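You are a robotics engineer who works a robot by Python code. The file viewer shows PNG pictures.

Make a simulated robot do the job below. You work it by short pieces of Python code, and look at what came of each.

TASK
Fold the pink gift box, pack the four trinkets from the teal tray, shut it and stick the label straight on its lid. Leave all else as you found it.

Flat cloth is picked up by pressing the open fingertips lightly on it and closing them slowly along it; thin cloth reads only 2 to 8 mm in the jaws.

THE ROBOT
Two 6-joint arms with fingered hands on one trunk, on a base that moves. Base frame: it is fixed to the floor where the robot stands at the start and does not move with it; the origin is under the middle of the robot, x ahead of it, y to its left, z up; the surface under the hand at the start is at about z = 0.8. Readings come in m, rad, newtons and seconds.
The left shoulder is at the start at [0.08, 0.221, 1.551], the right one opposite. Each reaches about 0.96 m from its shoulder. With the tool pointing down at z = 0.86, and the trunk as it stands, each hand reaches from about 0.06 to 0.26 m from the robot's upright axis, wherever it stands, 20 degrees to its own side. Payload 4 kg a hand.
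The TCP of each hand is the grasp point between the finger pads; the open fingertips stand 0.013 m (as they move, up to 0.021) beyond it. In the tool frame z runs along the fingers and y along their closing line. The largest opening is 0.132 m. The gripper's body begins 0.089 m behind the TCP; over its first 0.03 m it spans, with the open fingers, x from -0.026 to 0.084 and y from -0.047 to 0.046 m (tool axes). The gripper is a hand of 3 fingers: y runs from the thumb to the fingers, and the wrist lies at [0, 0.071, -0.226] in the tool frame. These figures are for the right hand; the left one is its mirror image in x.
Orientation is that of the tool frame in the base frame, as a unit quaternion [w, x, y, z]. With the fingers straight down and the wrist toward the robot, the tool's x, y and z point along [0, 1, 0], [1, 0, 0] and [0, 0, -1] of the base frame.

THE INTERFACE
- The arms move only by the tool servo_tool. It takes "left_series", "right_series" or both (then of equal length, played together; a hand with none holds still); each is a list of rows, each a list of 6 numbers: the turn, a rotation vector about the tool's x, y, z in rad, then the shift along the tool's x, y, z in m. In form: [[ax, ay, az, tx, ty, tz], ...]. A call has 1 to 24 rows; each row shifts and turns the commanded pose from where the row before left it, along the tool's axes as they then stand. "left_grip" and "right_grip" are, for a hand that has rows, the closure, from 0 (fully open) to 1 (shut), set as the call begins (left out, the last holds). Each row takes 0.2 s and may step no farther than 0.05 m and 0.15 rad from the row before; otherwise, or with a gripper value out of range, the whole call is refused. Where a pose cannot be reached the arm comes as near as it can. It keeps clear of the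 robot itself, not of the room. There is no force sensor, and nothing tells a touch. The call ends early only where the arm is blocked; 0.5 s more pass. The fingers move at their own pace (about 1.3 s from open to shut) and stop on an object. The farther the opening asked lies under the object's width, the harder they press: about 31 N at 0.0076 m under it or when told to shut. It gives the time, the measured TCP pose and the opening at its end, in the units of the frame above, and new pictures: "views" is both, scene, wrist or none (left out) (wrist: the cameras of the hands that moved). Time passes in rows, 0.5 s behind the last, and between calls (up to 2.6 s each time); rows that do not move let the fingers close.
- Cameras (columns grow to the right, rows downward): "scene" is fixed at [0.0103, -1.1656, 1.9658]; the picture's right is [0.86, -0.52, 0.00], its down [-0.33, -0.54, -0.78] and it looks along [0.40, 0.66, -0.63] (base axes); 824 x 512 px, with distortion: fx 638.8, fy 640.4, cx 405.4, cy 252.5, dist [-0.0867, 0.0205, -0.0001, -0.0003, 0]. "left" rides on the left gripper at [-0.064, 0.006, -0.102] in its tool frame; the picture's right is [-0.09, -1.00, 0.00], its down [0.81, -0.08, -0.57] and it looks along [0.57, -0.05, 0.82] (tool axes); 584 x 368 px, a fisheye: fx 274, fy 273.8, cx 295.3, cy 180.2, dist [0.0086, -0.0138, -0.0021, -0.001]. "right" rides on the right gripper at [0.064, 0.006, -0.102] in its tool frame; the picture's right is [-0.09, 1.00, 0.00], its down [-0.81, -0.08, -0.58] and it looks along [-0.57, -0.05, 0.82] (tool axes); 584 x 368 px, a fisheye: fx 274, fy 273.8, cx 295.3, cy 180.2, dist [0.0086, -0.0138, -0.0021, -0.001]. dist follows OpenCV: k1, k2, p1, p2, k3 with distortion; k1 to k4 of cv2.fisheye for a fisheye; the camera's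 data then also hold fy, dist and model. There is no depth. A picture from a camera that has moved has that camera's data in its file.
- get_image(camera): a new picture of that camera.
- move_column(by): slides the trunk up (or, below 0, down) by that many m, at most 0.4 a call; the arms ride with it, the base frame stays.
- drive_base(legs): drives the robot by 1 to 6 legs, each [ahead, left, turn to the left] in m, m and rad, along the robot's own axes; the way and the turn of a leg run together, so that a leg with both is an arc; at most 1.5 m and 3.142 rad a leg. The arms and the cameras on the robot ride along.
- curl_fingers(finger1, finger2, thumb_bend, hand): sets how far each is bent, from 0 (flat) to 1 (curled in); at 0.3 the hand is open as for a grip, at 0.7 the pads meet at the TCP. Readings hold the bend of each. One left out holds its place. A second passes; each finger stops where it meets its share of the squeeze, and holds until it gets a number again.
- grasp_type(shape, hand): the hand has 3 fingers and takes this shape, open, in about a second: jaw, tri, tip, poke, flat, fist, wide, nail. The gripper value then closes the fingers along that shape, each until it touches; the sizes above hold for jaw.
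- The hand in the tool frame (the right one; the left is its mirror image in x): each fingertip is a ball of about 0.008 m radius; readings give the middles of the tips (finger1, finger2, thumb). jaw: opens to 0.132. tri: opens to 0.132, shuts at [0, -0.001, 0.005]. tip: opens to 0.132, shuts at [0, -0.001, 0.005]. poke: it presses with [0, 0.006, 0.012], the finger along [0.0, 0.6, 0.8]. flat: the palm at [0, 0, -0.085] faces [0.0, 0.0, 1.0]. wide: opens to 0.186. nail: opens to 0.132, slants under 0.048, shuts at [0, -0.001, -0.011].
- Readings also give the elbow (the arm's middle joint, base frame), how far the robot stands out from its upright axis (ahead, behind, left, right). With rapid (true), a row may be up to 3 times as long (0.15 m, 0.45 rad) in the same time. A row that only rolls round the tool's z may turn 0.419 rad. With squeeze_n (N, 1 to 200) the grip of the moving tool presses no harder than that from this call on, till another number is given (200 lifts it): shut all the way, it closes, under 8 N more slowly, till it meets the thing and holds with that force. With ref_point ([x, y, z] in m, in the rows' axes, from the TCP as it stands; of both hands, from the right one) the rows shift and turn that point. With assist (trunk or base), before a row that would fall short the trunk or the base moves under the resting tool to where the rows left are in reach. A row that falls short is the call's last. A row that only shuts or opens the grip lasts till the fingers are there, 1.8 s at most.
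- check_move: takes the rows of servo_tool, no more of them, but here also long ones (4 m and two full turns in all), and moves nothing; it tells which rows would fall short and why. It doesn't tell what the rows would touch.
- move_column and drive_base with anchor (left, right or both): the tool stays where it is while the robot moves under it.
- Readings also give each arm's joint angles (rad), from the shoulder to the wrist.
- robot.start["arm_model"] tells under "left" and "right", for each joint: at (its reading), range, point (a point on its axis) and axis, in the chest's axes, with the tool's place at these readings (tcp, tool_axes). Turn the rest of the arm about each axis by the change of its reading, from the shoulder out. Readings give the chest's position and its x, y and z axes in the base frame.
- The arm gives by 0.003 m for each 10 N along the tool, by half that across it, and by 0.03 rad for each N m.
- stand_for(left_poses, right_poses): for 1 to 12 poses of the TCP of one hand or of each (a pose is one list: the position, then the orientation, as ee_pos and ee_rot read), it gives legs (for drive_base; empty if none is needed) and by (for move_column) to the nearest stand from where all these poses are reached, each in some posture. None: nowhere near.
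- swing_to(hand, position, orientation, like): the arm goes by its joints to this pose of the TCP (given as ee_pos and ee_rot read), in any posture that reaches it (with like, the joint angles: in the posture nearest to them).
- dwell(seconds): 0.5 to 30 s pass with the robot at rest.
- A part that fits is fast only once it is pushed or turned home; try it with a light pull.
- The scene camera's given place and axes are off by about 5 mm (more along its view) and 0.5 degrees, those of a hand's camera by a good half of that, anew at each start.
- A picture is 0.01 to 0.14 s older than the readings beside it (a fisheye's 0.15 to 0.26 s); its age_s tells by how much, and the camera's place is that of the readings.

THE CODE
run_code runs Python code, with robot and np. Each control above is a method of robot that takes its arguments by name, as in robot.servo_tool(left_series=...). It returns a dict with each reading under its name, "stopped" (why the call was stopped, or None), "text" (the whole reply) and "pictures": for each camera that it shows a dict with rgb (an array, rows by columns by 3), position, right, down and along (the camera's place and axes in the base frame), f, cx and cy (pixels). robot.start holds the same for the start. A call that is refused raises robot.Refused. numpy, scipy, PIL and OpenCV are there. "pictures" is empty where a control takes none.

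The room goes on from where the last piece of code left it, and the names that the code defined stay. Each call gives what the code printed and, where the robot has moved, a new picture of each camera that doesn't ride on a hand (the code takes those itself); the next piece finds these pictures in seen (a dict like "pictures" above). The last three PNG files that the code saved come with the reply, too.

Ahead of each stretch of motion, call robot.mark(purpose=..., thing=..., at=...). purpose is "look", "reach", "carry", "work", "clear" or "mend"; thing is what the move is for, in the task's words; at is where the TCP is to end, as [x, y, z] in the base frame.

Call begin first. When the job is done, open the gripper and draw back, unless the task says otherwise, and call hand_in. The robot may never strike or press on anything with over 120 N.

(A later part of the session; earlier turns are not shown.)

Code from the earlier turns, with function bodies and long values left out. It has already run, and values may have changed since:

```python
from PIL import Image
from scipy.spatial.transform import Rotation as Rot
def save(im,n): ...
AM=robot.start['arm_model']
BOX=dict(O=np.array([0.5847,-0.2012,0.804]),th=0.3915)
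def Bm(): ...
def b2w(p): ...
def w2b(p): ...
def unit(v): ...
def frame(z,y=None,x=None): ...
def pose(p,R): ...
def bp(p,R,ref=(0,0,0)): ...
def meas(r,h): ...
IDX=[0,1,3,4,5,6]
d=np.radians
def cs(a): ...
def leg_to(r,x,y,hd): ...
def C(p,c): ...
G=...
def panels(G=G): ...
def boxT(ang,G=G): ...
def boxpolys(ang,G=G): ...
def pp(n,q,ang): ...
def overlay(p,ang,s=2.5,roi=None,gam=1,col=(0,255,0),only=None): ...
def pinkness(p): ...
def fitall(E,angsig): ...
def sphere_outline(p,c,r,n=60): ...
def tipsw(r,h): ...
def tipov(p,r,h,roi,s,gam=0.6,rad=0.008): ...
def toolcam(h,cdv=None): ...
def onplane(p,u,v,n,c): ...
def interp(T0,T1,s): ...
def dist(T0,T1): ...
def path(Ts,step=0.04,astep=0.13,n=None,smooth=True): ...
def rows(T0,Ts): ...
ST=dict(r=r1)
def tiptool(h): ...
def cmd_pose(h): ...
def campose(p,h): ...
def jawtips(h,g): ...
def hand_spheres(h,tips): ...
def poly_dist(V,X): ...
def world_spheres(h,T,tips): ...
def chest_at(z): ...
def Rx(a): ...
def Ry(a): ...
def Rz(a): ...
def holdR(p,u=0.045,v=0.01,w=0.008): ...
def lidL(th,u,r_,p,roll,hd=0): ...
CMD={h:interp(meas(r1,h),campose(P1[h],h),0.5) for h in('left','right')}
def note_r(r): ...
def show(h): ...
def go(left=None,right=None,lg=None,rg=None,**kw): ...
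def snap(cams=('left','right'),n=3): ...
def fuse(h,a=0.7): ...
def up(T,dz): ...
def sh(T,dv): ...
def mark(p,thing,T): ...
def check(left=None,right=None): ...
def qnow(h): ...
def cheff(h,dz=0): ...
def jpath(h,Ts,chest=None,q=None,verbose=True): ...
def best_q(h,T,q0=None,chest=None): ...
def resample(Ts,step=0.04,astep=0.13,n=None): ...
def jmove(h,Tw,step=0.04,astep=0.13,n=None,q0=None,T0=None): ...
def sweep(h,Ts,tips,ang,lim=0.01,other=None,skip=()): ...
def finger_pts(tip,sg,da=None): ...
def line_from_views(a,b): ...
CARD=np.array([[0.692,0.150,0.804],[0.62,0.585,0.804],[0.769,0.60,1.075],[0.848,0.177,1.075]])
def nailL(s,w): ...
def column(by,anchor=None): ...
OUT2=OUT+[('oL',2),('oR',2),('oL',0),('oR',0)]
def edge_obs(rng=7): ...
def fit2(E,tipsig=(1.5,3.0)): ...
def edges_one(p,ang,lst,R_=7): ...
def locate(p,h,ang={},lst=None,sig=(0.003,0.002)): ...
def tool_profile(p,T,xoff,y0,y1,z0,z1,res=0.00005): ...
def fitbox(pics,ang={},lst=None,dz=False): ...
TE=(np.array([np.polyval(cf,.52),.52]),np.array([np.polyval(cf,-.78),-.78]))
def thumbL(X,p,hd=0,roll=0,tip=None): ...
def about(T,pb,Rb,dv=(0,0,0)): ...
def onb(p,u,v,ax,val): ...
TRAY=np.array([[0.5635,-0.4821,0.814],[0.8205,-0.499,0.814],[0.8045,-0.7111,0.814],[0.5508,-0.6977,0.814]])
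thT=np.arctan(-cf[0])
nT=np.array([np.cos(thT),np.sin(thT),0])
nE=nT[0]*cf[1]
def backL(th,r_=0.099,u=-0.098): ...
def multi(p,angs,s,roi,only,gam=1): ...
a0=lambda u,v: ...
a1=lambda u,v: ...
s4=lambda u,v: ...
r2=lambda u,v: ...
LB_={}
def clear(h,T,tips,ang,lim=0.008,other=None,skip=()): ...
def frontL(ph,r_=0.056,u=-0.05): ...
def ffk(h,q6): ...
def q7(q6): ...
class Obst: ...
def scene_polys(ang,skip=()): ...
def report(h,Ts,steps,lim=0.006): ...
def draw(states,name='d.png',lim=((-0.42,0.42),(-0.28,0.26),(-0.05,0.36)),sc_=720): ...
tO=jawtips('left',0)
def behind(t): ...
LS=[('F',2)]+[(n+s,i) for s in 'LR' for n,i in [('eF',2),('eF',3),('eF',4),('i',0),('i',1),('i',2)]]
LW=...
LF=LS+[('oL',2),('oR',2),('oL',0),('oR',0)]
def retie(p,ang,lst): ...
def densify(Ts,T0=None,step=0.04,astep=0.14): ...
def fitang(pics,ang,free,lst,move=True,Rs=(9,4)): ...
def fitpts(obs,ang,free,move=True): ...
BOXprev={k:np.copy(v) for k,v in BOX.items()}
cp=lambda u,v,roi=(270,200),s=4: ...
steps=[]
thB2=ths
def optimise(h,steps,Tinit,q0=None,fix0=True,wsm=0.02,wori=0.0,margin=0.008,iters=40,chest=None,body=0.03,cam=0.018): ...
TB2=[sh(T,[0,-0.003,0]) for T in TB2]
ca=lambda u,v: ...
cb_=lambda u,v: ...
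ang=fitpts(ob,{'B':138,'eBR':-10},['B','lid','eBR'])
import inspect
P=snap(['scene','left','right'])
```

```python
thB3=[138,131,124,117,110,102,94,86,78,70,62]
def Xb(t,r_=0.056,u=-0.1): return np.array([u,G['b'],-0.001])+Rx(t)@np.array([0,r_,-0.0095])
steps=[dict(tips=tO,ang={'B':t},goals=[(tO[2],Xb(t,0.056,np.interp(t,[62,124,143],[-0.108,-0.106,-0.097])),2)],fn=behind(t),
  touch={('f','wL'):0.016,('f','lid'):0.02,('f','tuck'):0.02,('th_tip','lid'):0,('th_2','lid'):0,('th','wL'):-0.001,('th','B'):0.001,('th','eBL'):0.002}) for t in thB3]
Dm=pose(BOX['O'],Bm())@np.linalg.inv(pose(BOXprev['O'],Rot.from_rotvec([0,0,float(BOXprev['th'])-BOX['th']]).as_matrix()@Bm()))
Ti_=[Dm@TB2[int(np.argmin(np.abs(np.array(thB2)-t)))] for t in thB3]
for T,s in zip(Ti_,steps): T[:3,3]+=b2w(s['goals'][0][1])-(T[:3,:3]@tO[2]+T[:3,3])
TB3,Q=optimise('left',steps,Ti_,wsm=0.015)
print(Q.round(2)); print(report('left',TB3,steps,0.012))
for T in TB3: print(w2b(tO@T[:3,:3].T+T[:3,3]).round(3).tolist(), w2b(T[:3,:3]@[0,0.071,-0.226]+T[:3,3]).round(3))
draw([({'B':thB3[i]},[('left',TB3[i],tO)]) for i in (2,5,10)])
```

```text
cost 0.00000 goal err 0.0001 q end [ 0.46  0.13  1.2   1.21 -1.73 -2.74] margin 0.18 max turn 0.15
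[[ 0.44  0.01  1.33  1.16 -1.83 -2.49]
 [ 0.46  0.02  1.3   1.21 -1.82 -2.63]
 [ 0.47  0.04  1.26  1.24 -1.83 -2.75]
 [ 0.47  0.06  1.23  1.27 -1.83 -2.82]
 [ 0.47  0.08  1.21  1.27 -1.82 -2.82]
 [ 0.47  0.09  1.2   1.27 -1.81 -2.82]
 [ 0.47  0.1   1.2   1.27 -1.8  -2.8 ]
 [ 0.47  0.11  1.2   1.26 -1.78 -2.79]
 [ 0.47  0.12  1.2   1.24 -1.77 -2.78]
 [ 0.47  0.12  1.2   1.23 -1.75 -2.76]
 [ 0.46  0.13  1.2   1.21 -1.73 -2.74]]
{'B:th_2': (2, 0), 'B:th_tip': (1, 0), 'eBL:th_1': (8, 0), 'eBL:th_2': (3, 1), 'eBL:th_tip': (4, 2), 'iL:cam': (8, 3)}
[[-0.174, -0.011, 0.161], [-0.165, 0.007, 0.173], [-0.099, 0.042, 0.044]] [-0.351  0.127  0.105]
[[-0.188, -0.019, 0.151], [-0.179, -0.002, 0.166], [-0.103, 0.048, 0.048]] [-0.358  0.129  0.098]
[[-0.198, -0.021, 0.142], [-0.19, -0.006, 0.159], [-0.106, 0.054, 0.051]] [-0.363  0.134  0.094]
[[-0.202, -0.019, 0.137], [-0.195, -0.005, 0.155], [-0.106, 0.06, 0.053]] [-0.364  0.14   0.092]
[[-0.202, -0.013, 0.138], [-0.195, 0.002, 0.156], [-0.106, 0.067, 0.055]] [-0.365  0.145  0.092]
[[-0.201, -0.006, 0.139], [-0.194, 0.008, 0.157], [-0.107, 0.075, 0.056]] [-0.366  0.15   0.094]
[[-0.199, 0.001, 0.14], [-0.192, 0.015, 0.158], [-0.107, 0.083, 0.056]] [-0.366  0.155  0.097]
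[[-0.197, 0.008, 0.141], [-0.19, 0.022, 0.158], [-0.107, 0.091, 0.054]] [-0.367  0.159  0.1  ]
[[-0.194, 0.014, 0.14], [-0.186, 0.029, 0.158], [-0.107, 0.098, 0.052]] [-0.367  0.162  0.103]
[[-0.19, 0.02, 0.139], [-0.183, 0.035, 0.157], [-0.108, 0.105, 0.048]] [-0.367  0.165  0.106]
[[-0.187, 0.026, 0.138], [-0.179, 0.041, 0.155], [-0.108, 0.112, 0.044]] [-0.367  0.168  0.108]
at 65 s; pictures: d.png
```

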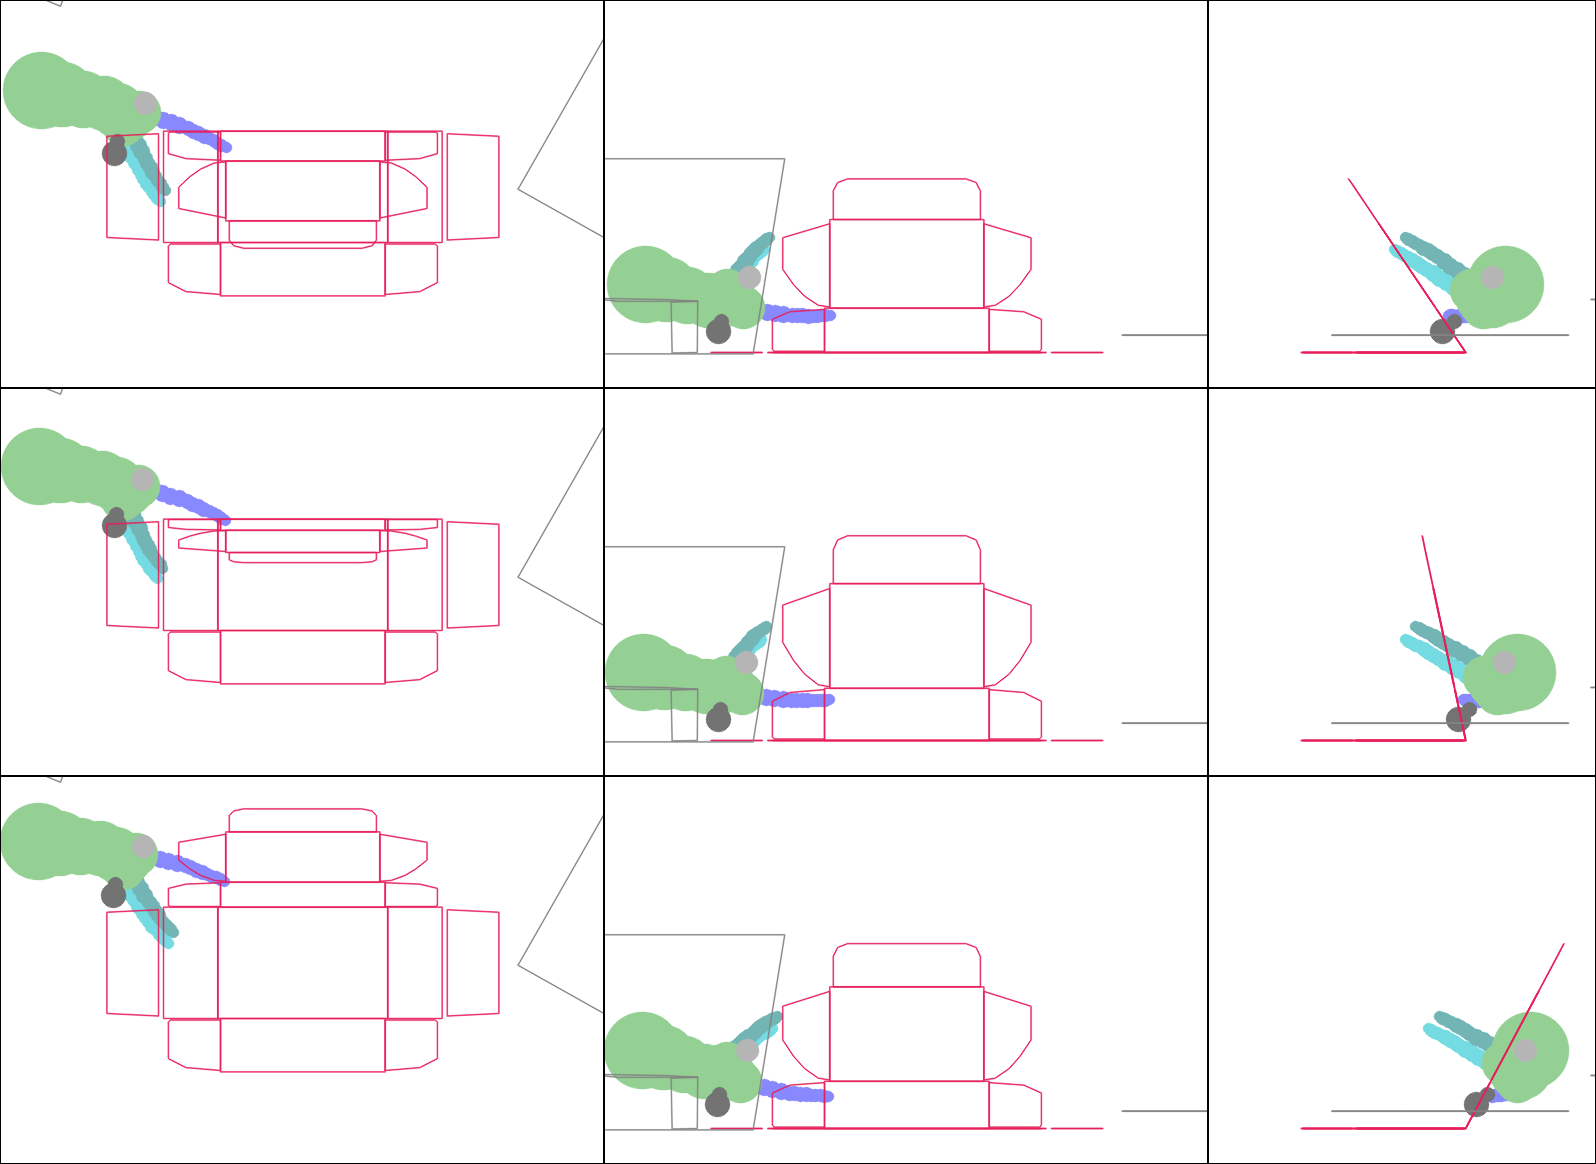

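```python
Ts=densify(TB3[:10],CMD['left'],astep=0.149)
print(len(Ts)); check(left=Ts)
mark('clear','pink gift box: back wall',Ts[-1])
r=go(left=Ts)
P=snap(['scene','left','right'])
Image.fromarray(P['scene']['rgb']).resize((1648,1024),Image.LANCZOS).save('s.png')
save(np.hstack([P['left']['rgb'],P['right']['rgb']]),'l.png')
```

```text
11
every row is in reach
left fingertips at the last pose, as now bent (base frame): [[0.369, -0.031, 0.945], [0.386, -0.031, 0.962], [0.483, -0.067, 0.853]]
left t 68.6 tcp [-0.1519  0.0666  0.0981] err mm [-1.  -2.2  0.3] deg [ 0.  -0.3 -0. ] gap 0.1317 q [ 0.46  0.12  1.2   1.21 -1.74 -2.76] 
   tips tool [[-12.8, 74.2, 4.9], [12.3, 73.9, 5.4], [-0.8, -75.3, 4.5]] box [[-191.8, 17.3, 139.0], [-183.7, 32.7, 157.1], [-108.2, 102.6, 48.2]]
at 69 s; pictures: scene, s.png, l.png
```

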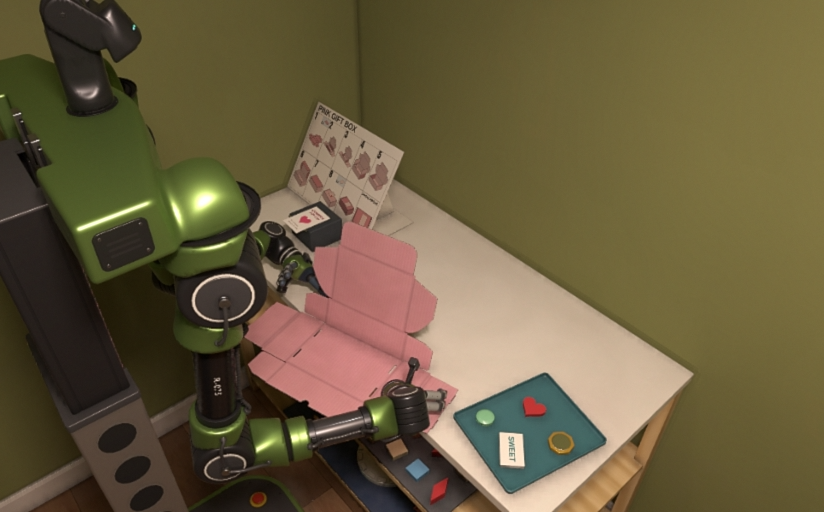

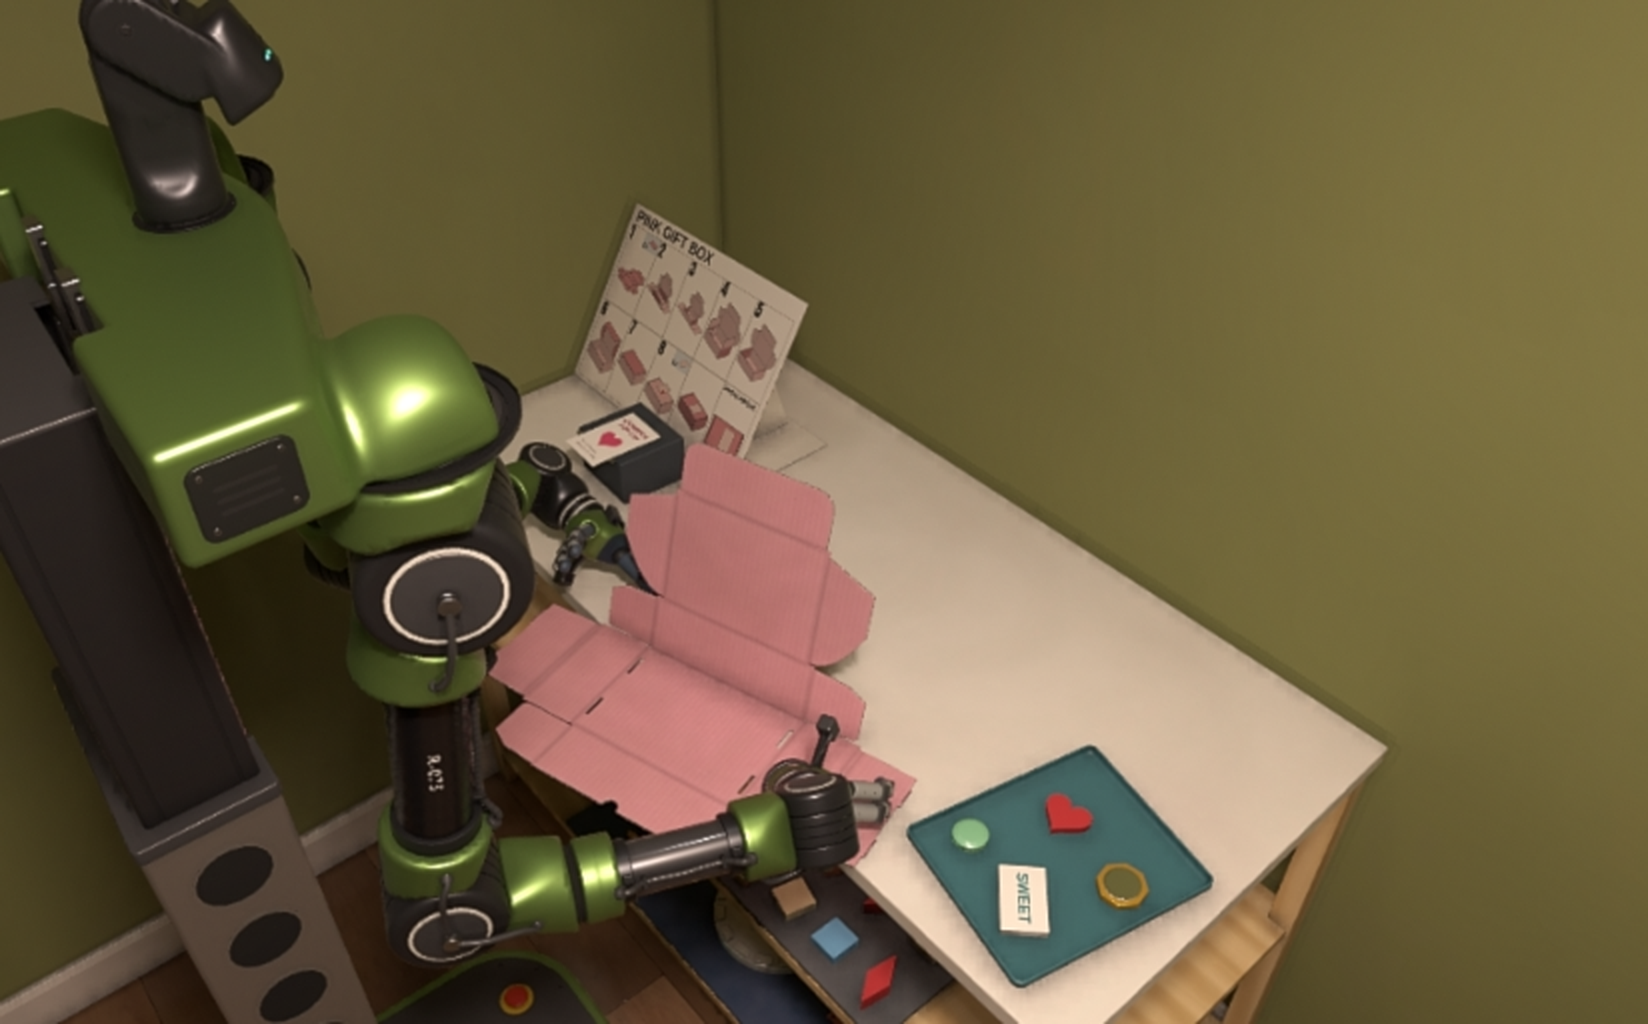

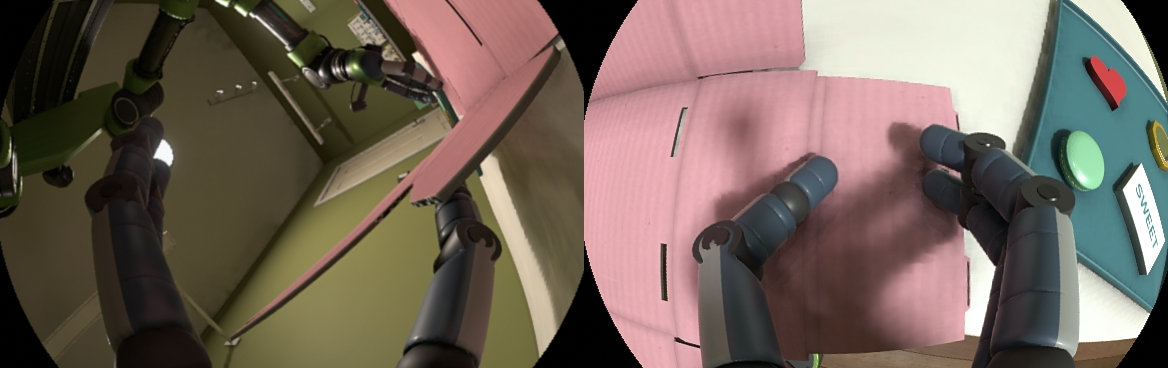

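```python
print(LW,LS,LF,OUT2)
a_,pc_=fitang([P['scene'],P['right']],{'B':72},['B','lid'],LW+LS+LF,move=False)
save(np.hstack([overlay(P['scene'],a_,3,(230,200,480,440)),overlay(P['left'],a_,720/368)]),'o.png')
```

```text
[('tuck', 1), ('tuck', 4), ('tuck', 7), ('eBL', 2), ('eBL', 3), ('eBL', 4), ('wL', 2), ('wL', 3), ('wL', 4), ('wL', 5), ('wL', 6), ('eBR', 2), ('eBR', 3), ('eBR', 4), ('wR', 2), ('wR', 3), ('wR', 4), ('wR', 5), ('wR', 6)] [('F', 2), ('eFL', 2), ('eFL', 3), ('eFL', 4), ('iL', 0), ('iL', 1), ('iL', 2), ('eFR', 2), ('eFR', 3), ('eFR', 4), ('iR', 0), ('iR', 1), ('iR', 2)] [('F', 2), ('eFL', 2), ('eFL', 3), ('eFL', 4), ('iL', 0), ('iL', 1), ('iL', 2), ('eFR', 2), ('eFR', 3), ('eFR', 4), ('iR', 0), ('iR', 1), ('iR', 2), ('oL', 2), ('oR', 2), ('oL', 0), ('oR', 0)] [('F', 2), ('tuck', 1), ('tuck', 4), ('tuck', 7), ('eFL', 2), ('eFL', 3), ('eFL', 4), ('eBL', 2), ('eBL', 3), ('eBL', 4), ('iL', 0), ('iL', 2), ('wL', 4), ('wL', 5), ('eFR', 2), ('eFR', 3), ('eFR', 4), ('eBR', 2), ('eBR', 3), ('eBR', 4), ('iR', 0), ('iR', 2), ('wR', 4), ('wR', 5), ('iL', 1), ('iR', 1), ('oL', 2), ('oR', 2), ('oL', 0), ('oR', 0)]
box [ 0.4359 -0.2118  0.8059] 25.92 {'B': 71.9, 'lid': 1.2} [277, 49]
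at 69 s; pictures: o.png
```

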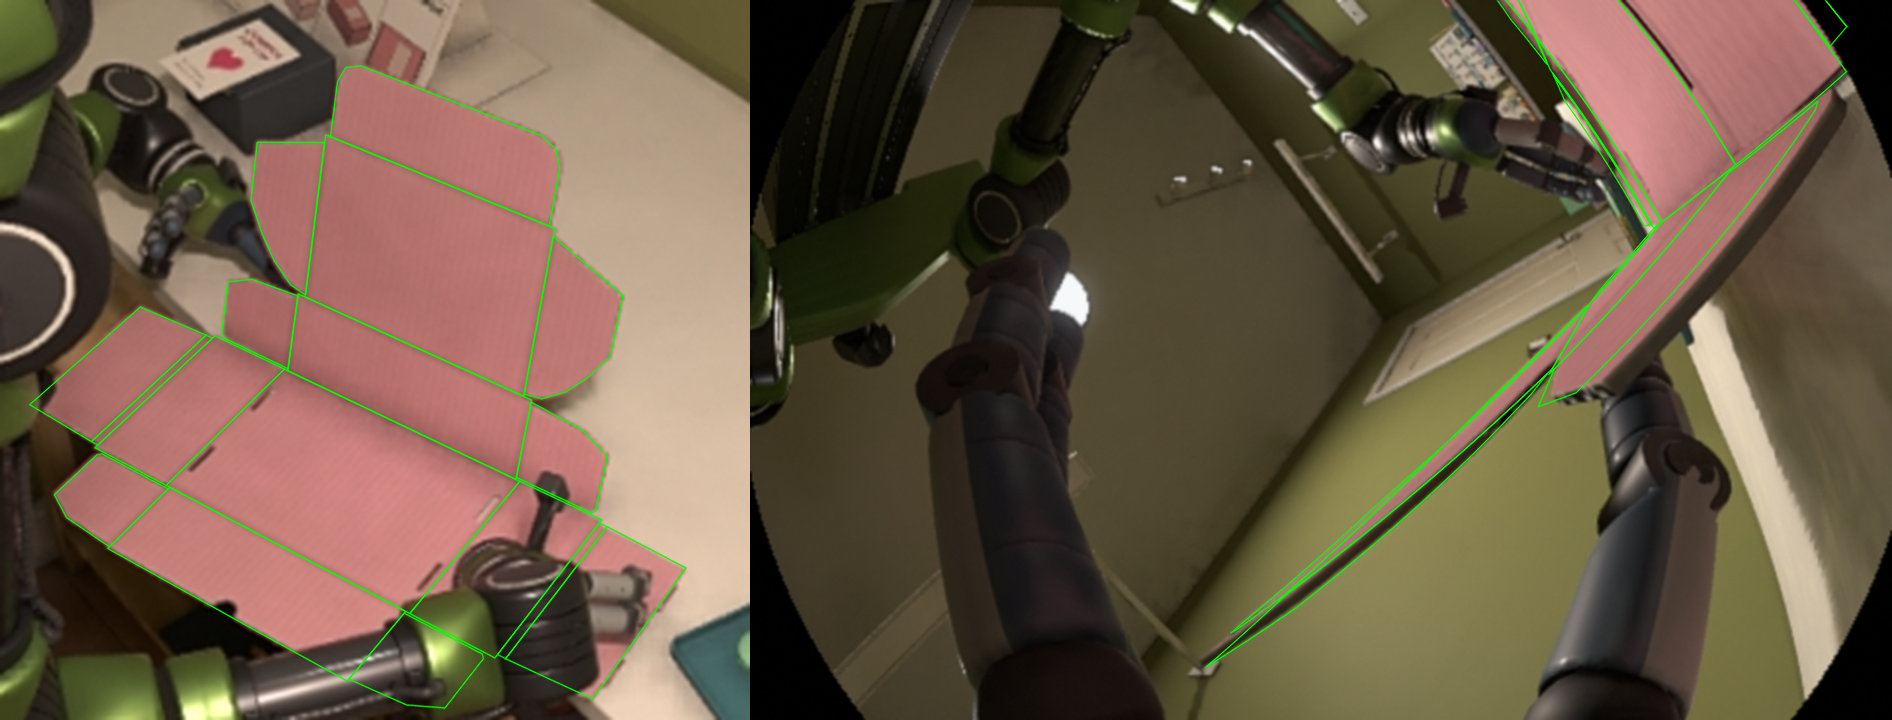

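```python
T0=CMD['left']
W=[T0,sh(T0,(-0.012,0.012,-0.004)),sh(T0,(-0.06,0.02,-0.002)),sh(T0,(-0.105,0.005,0.01))]
Ts=path(W,0.03)
jpath('left',Ts)
for B_ in (72,58,45): print(B_,sweep('left',Ts,tO,{'B':B_},0.02))
check(left=Ts)
print(ST['r'].keys())
print(ST['r']['text'])
```

```text
left n 4 bad [] margin 0.05 maxstep 0.09 end [ 0.7   0.21  1.11  1.13 -1.95 -2.85] elbow [-0.35 -0.13  0.24]
72 {'table:cam': (13, 0), 'eBL:th_tip': (20, 2)}
58 {'B:th_2': (18, 0), 'B:th_tip': (13, 0), 'eBL:th_1': (14, 0), 'eBL:th_2': (7, 0), 'eBL:th_tip': (6, 0), 'wL:th_2': (17, 0), 'wL:th_tip': (16, 0), 'table:cam': (13, 0)}
45 {'B:th_2': (13, 0), 'B:th_tip': (8, 0), 'lid:th_tip': (18, 0), 'eBL:th_1': (-1, 0), 'eBL:th_2': (-8, 0), 'eBL:th_tip': (-8, 0), 'wL:th_1': (19, 0), 'wL:th_2': (11, 0), 'wL:th_tip': (10, 0), 'table:cam': (13, 0)}
every row is in reach
left fingertips at the last pose, as now bent (base frame): [[0.328, 0.066, 0.955], [0.345, 0.066, 0.972], [0.441, 0.029, 0.864]]
dict_keys(['stopped', 'text', 't', 'left_ee_pos', 'left_ee_rot', 'left_finger_gap', 'left_shape', 'left_bend', 'left_fingertips', 'left_joint angles', 'left_elbow', 'right_ee_pos', 'right_ee_rot', 'right_finger_gap', 'right_shape', 'right_bend', 'right_fingertips', 'right_joint angles', 'right_elbow', "left joints allow a turn about the tool's z of", 'trunk travel left (down, up)', 'robot x, y, heading', 'stands out', 'chest position', 'chest axes', 'pictures'])
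t: 68.6
left_ee_pos: [0.4294, -0.046, 0.904]
left_ee_rot: [0.728, 0.56, -0.313, 0.241]
left_finger_gap: 0.1317
left_shape: jaw
left_bend: [0.3, 0.3, 0.3]
left_fingertips: [[-0.0128, 0.0742, 0.0049], [0.0123, 0.0739, 0.0054], [-0.0008, -0.0753, 0.0045]]
left_joint angles: [0.463, 0.119, 0.0, 1.196, 1.211, -1.74, -2.759]
left_elbow: [0.1553, 0.0082, 1.0364]
right_ee_pos: [0.546, -0.4115, 0.8201]
right_ee_rot: [-0.021, 0.869, 0.266, 0.417]
right_finger_gap: 0.0365
right_shape: jaw
right_bend: [0.59, 0.58, 0.59]
right_fingertips: [[0.0122, 0.0266, 0.0056], [-0.0128, 0.0267, 0.006], [-0.0001, -0.0274, 0.0041]]
right_joint angles: [0.342, -0.267, 0.0, 1.801, 0.908, -1.47, 0.394]
right_elbow: [0.0861, -0.4618, 1.0315]
left joints allow a turn about the tool's z of: [0.175, -0.698]
trunk travel left (down, up): [-0.655, 0.185]
robot x, y, heading: [0.036, -0.2664, 0.132]
stands out: [0.516, 0.29, 0.457, 0.378]
chest position: [0.0363, -0.2632, 1.4021]
chest axes: [[0.9911, 0.1332, 0.0008], [-0.1332, 0.9911, -0.0017], [-0.001, 0.0016, 1.0]]
at 69 s; pictures: scene
```

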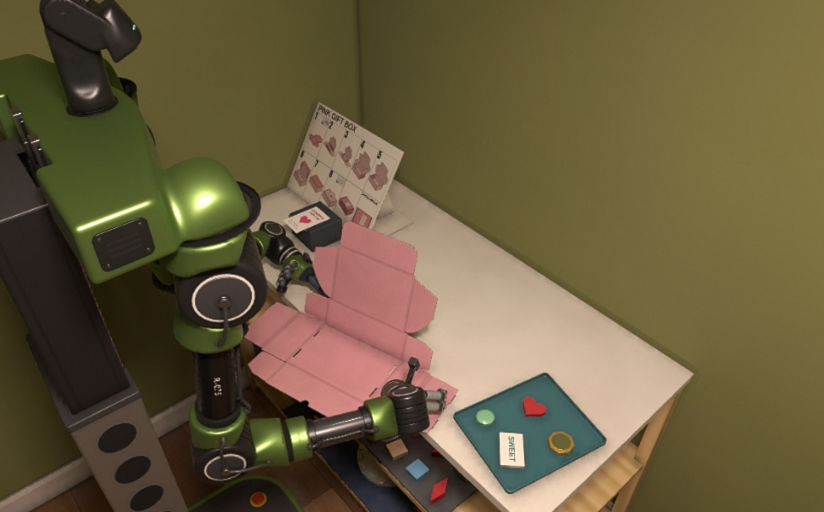

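```python
mark('clear','pink gift box: back wall',Ts[-1])
r=go(left=Ts)
P=snap(['scene','left','right'])
a_,pc_=fitang([P['scene'],P['right']],{'B':62},['B','lid'],LW+LS+LF,move=False)
save(np.hstack([overlay(P['scene'],a_,3,(230,200,480,440)),overlay(P['left'],a_,720/368)]),'o.png')
```

```text
left t 70.0 tcp [-0.2576  0.0715  0.1066] err mm [-1.7 -2.3 -1.2] deg [-0.  -0.3  0.3] gap 0.1317 q [ 0.7   0.2   1.12  1.13 -1.96 -2.85] 
   tips tool [[-12.8, 74.2, 4.9], [12.3, 73.9, 5.4], [-0.8, -75.3, 4.5]] box [[-297.2, 22.0, 147.5], [-289.2, 37.5, 165.6], [-214.1, 107.7, 56.7]]
box [ 0.4359 -0.2118  0.8059] 25.92 {'B': 71.6, 'lid': -0.3} [228, 49]
at 70 s; pictures: scene, o.png
```

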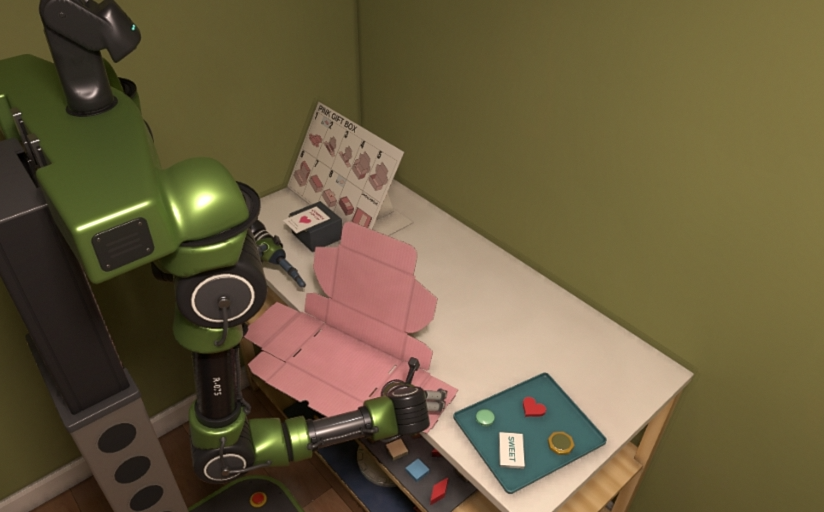

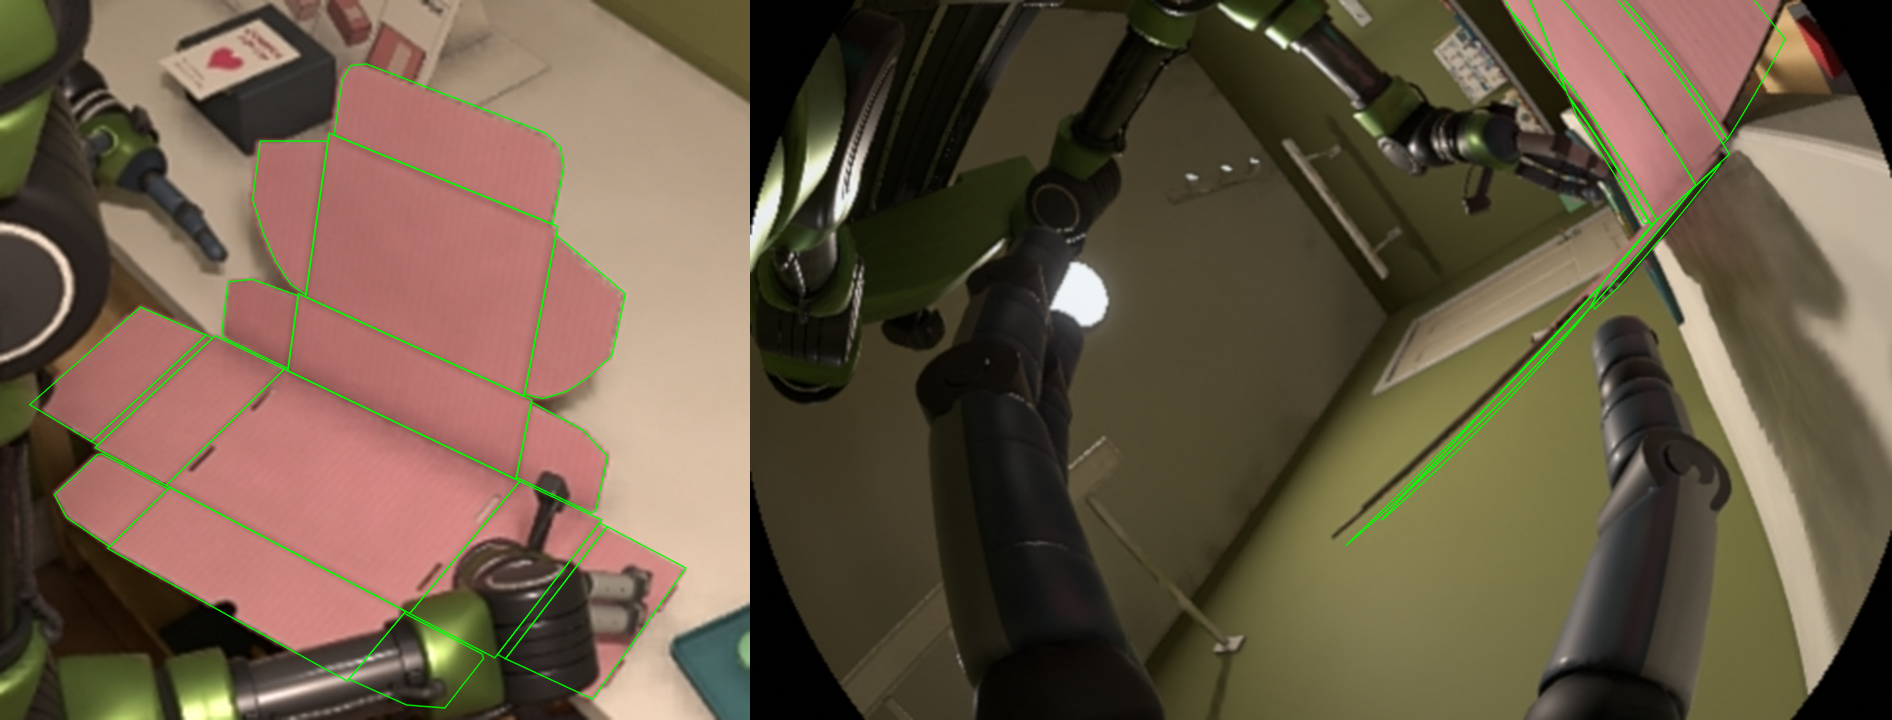

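```python
BOXnow=dict(O=BOX['O'].copy(),th=float(BOX['th']))
mid=tipsw(ST['r'],'right')[1:].mean(0)
dth=thT-BOX['th'];print(np.degrees(thT),np.degrees(dth),mid,nT,nE)
def Dz(a,p): 
    Rw=Rot.from_rotvec([0,0,a]).as_matrix();return pose(p-Rw@p,Rw)
TRr=[Dz(dth*s,mid)@CMD['right'] for s in np.linspace(0,1,9)[1:]]
jpath('right',TRr)
On=(Dz(dth,mid)@np.r_[BOX['O'],1])[:3];print(On)
BOX['O']=On;BOX['th']=thT
print('edge',w2b([np.r_[t,0.8] for t in TE]).round(3),'tray',w2b(TRAY).round(3),'label',w2b(LB_).round(3),'card',w2b(CARD).round(3))
print('robot',w2b(np.r_[ST['r']['chest position']]).round(3))
def holdL(p,u,v,yaw=0,g=0.5,w=0.008):
    t=jawtips('left',g);R=Rz(yaw)@frame([0,np.cos(d(p)),-np.sin(d(p))],y=[-1,0,0])
    lo=t[1];th=t[2];dl=R@(lo-th);ax_=unit(np.cross(dl,[0,0,1]));R=Rot.from_rotvec(-ax_*np.arcsin(dl[2]/np.linalg.norm(dl))).as_matrix()@R
    return bp([u,v,w],R,(lo+th)/2),t
for p in (55,62,70):
  for yaw in (-25,-12,0):
    T,t=holdL(p,-0.075,0.035,yaw)
    q=best_q('left',T,qnow('left'));rg=np.array(AM['left']['range'])[IDX]
    print(p,yaw,q[IDX].round(2),np.minimum(q[IDX]-rg[:,0],rg[:,1]-q[IDX]).min().round(2),w2b(t@T[:3,:3].T+T[:3,3]).round(3).tolist())
    print('    ',{k:v[0] for k,v in sweep('left',[T]*4,t,[{'B':88,'F':f} for f in (90,110,125,140)],0.012,skip=('base','oL','table')).items() if not k.startswith('table')})
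BOX.update(BOXnow)
```

```text
8.966640785403486 -16.953876577708012 [ 0.5461 -0.4132  0.8122] [0.9878 0.1559 0.    ] 0.4155872242238796
right n 8 bad [] margin 0.58 maxstep 0.05 end [ 0.2  -0.36  1.87  0.85 -1.12  0.67] elbow [ 0.06 -0.45  0.23]
[ 0.4994 -0.1884  0.8059]
Traceback (most recent call last):
  File "code74", line 10, in <module>
    print('edge',w2b([np.r_[t,0.8] for t in TE]).round(3),'tray',w2b(TRAY).round(3),'label',w2b(LB_).round(3),'card',w2b(CARD).round(3))
                                                                                            ~~~^^^^^
  File "code8", line 6, in w2b
    def w2b(p): return (np.asarray(p,float)-BOX['O'])@Bm()
                        ~~~~~~~~~~^^^^^^^^^
TypeError: float() argument must be a string or a real number, not 'dict'
at 70 s; pictures: none, as the robot has not moved
```

```python
print(LB_, BOX, BOXnow)
print('edge',w2b([np.r_[t,0.8] for t in TE]).round(3),'tray',w2b(TRAY).round(3),'label',w2b(list(LB_.values())).round(3),'card',w2b(CARD).round(3))
print('robot',w2b(np.r_[ST['r']['chest position']]).round(3))
def holdL(p,u,v,yaw=0,g=0.5,w=0.008):
    t=jawtips('left',g);R=Rz(yaw)@frame([0,np.cos(d(p)),-np.sin(d(p))],y=[-1,0,0])
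    lo=t[1];th=t[2];dl=R@(lo-th);ax_=unit(np.cross(dl,[0,0,1]));R=Rot.from_rotvec(-ax_*np.arcsin(dl[2]/np.linalg.norm(dl))).as_matrix()@R
    return bp([u,v,w],R,(lo+th)/2),t
for p in (55,62,70):
  for yaw in (-25,-12,0):
    T,t=holdL(p,-0.075,0.035,yaw)
    q=best_q('left',T,qnow('left'));rg=np.array(AM['left']['range'])[IDX]
    print(p,yaw,q[IDX].round(2),np.minimum(q[IDX]-rg[:,0],rg[:,1]-q[IDX]).min().round(2),w2b(t@T[:3,:3].T+T[:3,3]).round(3).tolist())
    print('    ',{k:v[0] for k,v in sweep('left',[T]*4,t,[{'B':88,'F':f} for f in (90,110,125,140)],0.012,skip=('base','oL','table')).items() if not k.startswith('table')})
BOXtgt=dict(BOX);BOX.update(BOXnow)
```

```text
{'lab_BR': array([0.6276, 0.2346, 0.8786]), 'lab_BL': array([0.6188, 0.3125, 0.8791]), 'lab_FR': array([0.5144, 0.2207, 0.8794]), 'lab_FL': array([0.5067, 0.2949, 0.8812]), 'top_BR': array([0.6543, 0.2173, 0.8771]), 'top_BL': array([0.6421, 0.3334, 0.8768]), 'top_FR': array([0.5491, 0.2073, 0.8758]), 'top_FL': array([0.5364, 0.3206, 0.8774]), 'lip_R': array([0.5414, 0.2108, 0.8822]), 'lip_L': array([0.5286, 0.3103, 0.8784]), 'bot_BR': array([0.6551, 0.2185, 0.8058]), 'bot_FR': array([0.5501, 0.2062, 0.8052])} {'O': array([ 0.4994, -0.1884,  0.8059]), 'th': np.float64(0.15649740454890113)} {'O': array([ 0.4359, -0.2118,  0.8059]), 'th': 0.4523983718066542}
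edge [[-0.725 -0.048 -0.006]
 [ 0.591 -0.048 -0.006]] tray [[ 0.3    0.018  0.008]
 [ 0.357  0.269  0.008]
 [ 0.564  0.22   0.008]
 [ 0.511 -0.029  0.008]] label [[-0.398  0.193  0.073]
 [-0.476  0.196  0.073]
 [-0.402  0.079  0.073]
 [-0.476  0.083  0.075]
 [-0.377  0.216  0.071]
 [-0.493  0.222  0.071]
 [-0.383  0.111  0.07 ]
 [-0.497  0.116  0.071]
 [-0.388  0.104  0.076]
 [-0.488  0.107  0.072]
 [-0.378  0.217 -0.   ]
 [-0.382  0.112 -0.001]] card [[-0.304  0.243 -0.002]
 [-0.745  0.24  -0.002]
 [-0.737  0.389  0.269]
 [-0.307  0.401  0.269]]
robot [ 0.001 -0.469  0.596]
55 -25 [-0.09 -0.15  1.79  0.78 -1.39  0.96] 0.62 [[-0.105, 0.066, 0.022], [-0.115, 0.048, 0.008], [-0.035, 0.022, 0.008]]
     {'B:f1_2': 6, 'B:f1_tip': 4, 'eBL:f1_2': 7, 'eBL:f1_tip': 7, 'F:palm': 12, 'F:knob': -6, 'eFL:knob': -3, 'F:th_0': 3, 'F:th_1': -3}
55 -12 [-0.17 -0.19  1.83  0.69 -1.18  1.2 ] 0.73 [[-0.111, 0.058, 0.022], [-0.117, 0.039, 0.008], [-0.033, 0.031, 0.008]]
     {'F:knob': -7, 'B:f1_tip': 12, 'F:th_0': 7, 'F:th_1': 6}
55 0 [-0.26 -0.21  1.85  0.54 -1.01  1.47] 0.72 [[-0.115, 0.05, 0.022], [-0.117, 0.03, 0.008], [-0.033, 0.04, 0.008]]
     {'F:knob': -6, 'F:f2_0': 10, 'eFL:f2_0': 12}
62 -25 [-0.11 -0.08  1.77  0.74 -1.49  1.09] 0.52 [[-0.105, 0.067, 0.019], [-0.115, 0.048, 0.008], [-0.035, 0.022, 0.008]]
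     {'B:f1_1': 12, 'B:f1_2': 4, 'B:f1_tip': 3, 'eBL:f1_1': 11, 'eBL:f1_2': 5, 'eBL:f1_tip': 6, 'F:knob': 7, 'eFL:knob': 11, 'F:th_0': 9, 'F:th_1': 4}
62 -12 [-0.17 -0.13  1.81  0.67 -1.3   1.31] 0.7 [[-0.112, 0.059, 0.019], [-0.117, 0.039, 0.008], [-0.033, 0.031, 0.008]]
     {'B:f1_tip': 11, 'eBL:f1_tip': 11, 'F:knob': 5}
62 0 [-0.24 -0.15  1.83  0.55 -1.15  1.55] 0.73 [[-0.116, 0.051, 0.019], [-0.117, 0.03, 0.008], [-0.033, 0.04, 0.008]]
     {'F:knob': 5}
70 -25 [-0.12 -0.01  1.72  0.71 -1.6   1.21] 0.41 [[-0.105, 0.068, 0.016], [-0.115, 0.048, 0.008], [-0.035, 0.022, 0.008]]
     {'B:f1_1': 7, 'B:f1_2': 2, 'B:f1_tip': 2, 'lid:cam': 1, 'eBL:f1_1': 6, 'eBL:f1_2': 4, 'eBL:f1_tip': 6, 'F:th_1': 11}
70 -12 [-0.16 -0.05  1.76  0.66 -1.44  1.42] 0.57 [[-0.112, 0.06, 0.016], [-0.117, 0.038, 0.008], [-0.033, 0.032, 0.008]]
     {'B:f1_2': 10, 'B:f1_tip': 10, 'lid:cam': -2, 'eBL:f1_2': 10, 'eBL:f1_tip': 10}
70 0 [-0.21 -0.08  1.79  0.58 -1.29  1.63] 0.72 [[-0.116, 0.052, 0.016], [-0.117, 0.03, 0.008], [-0.033, 0.04, 0.008]]
     {'lid:cam': -3}
at 70 s; pictures: none, as the robot has not moved
```

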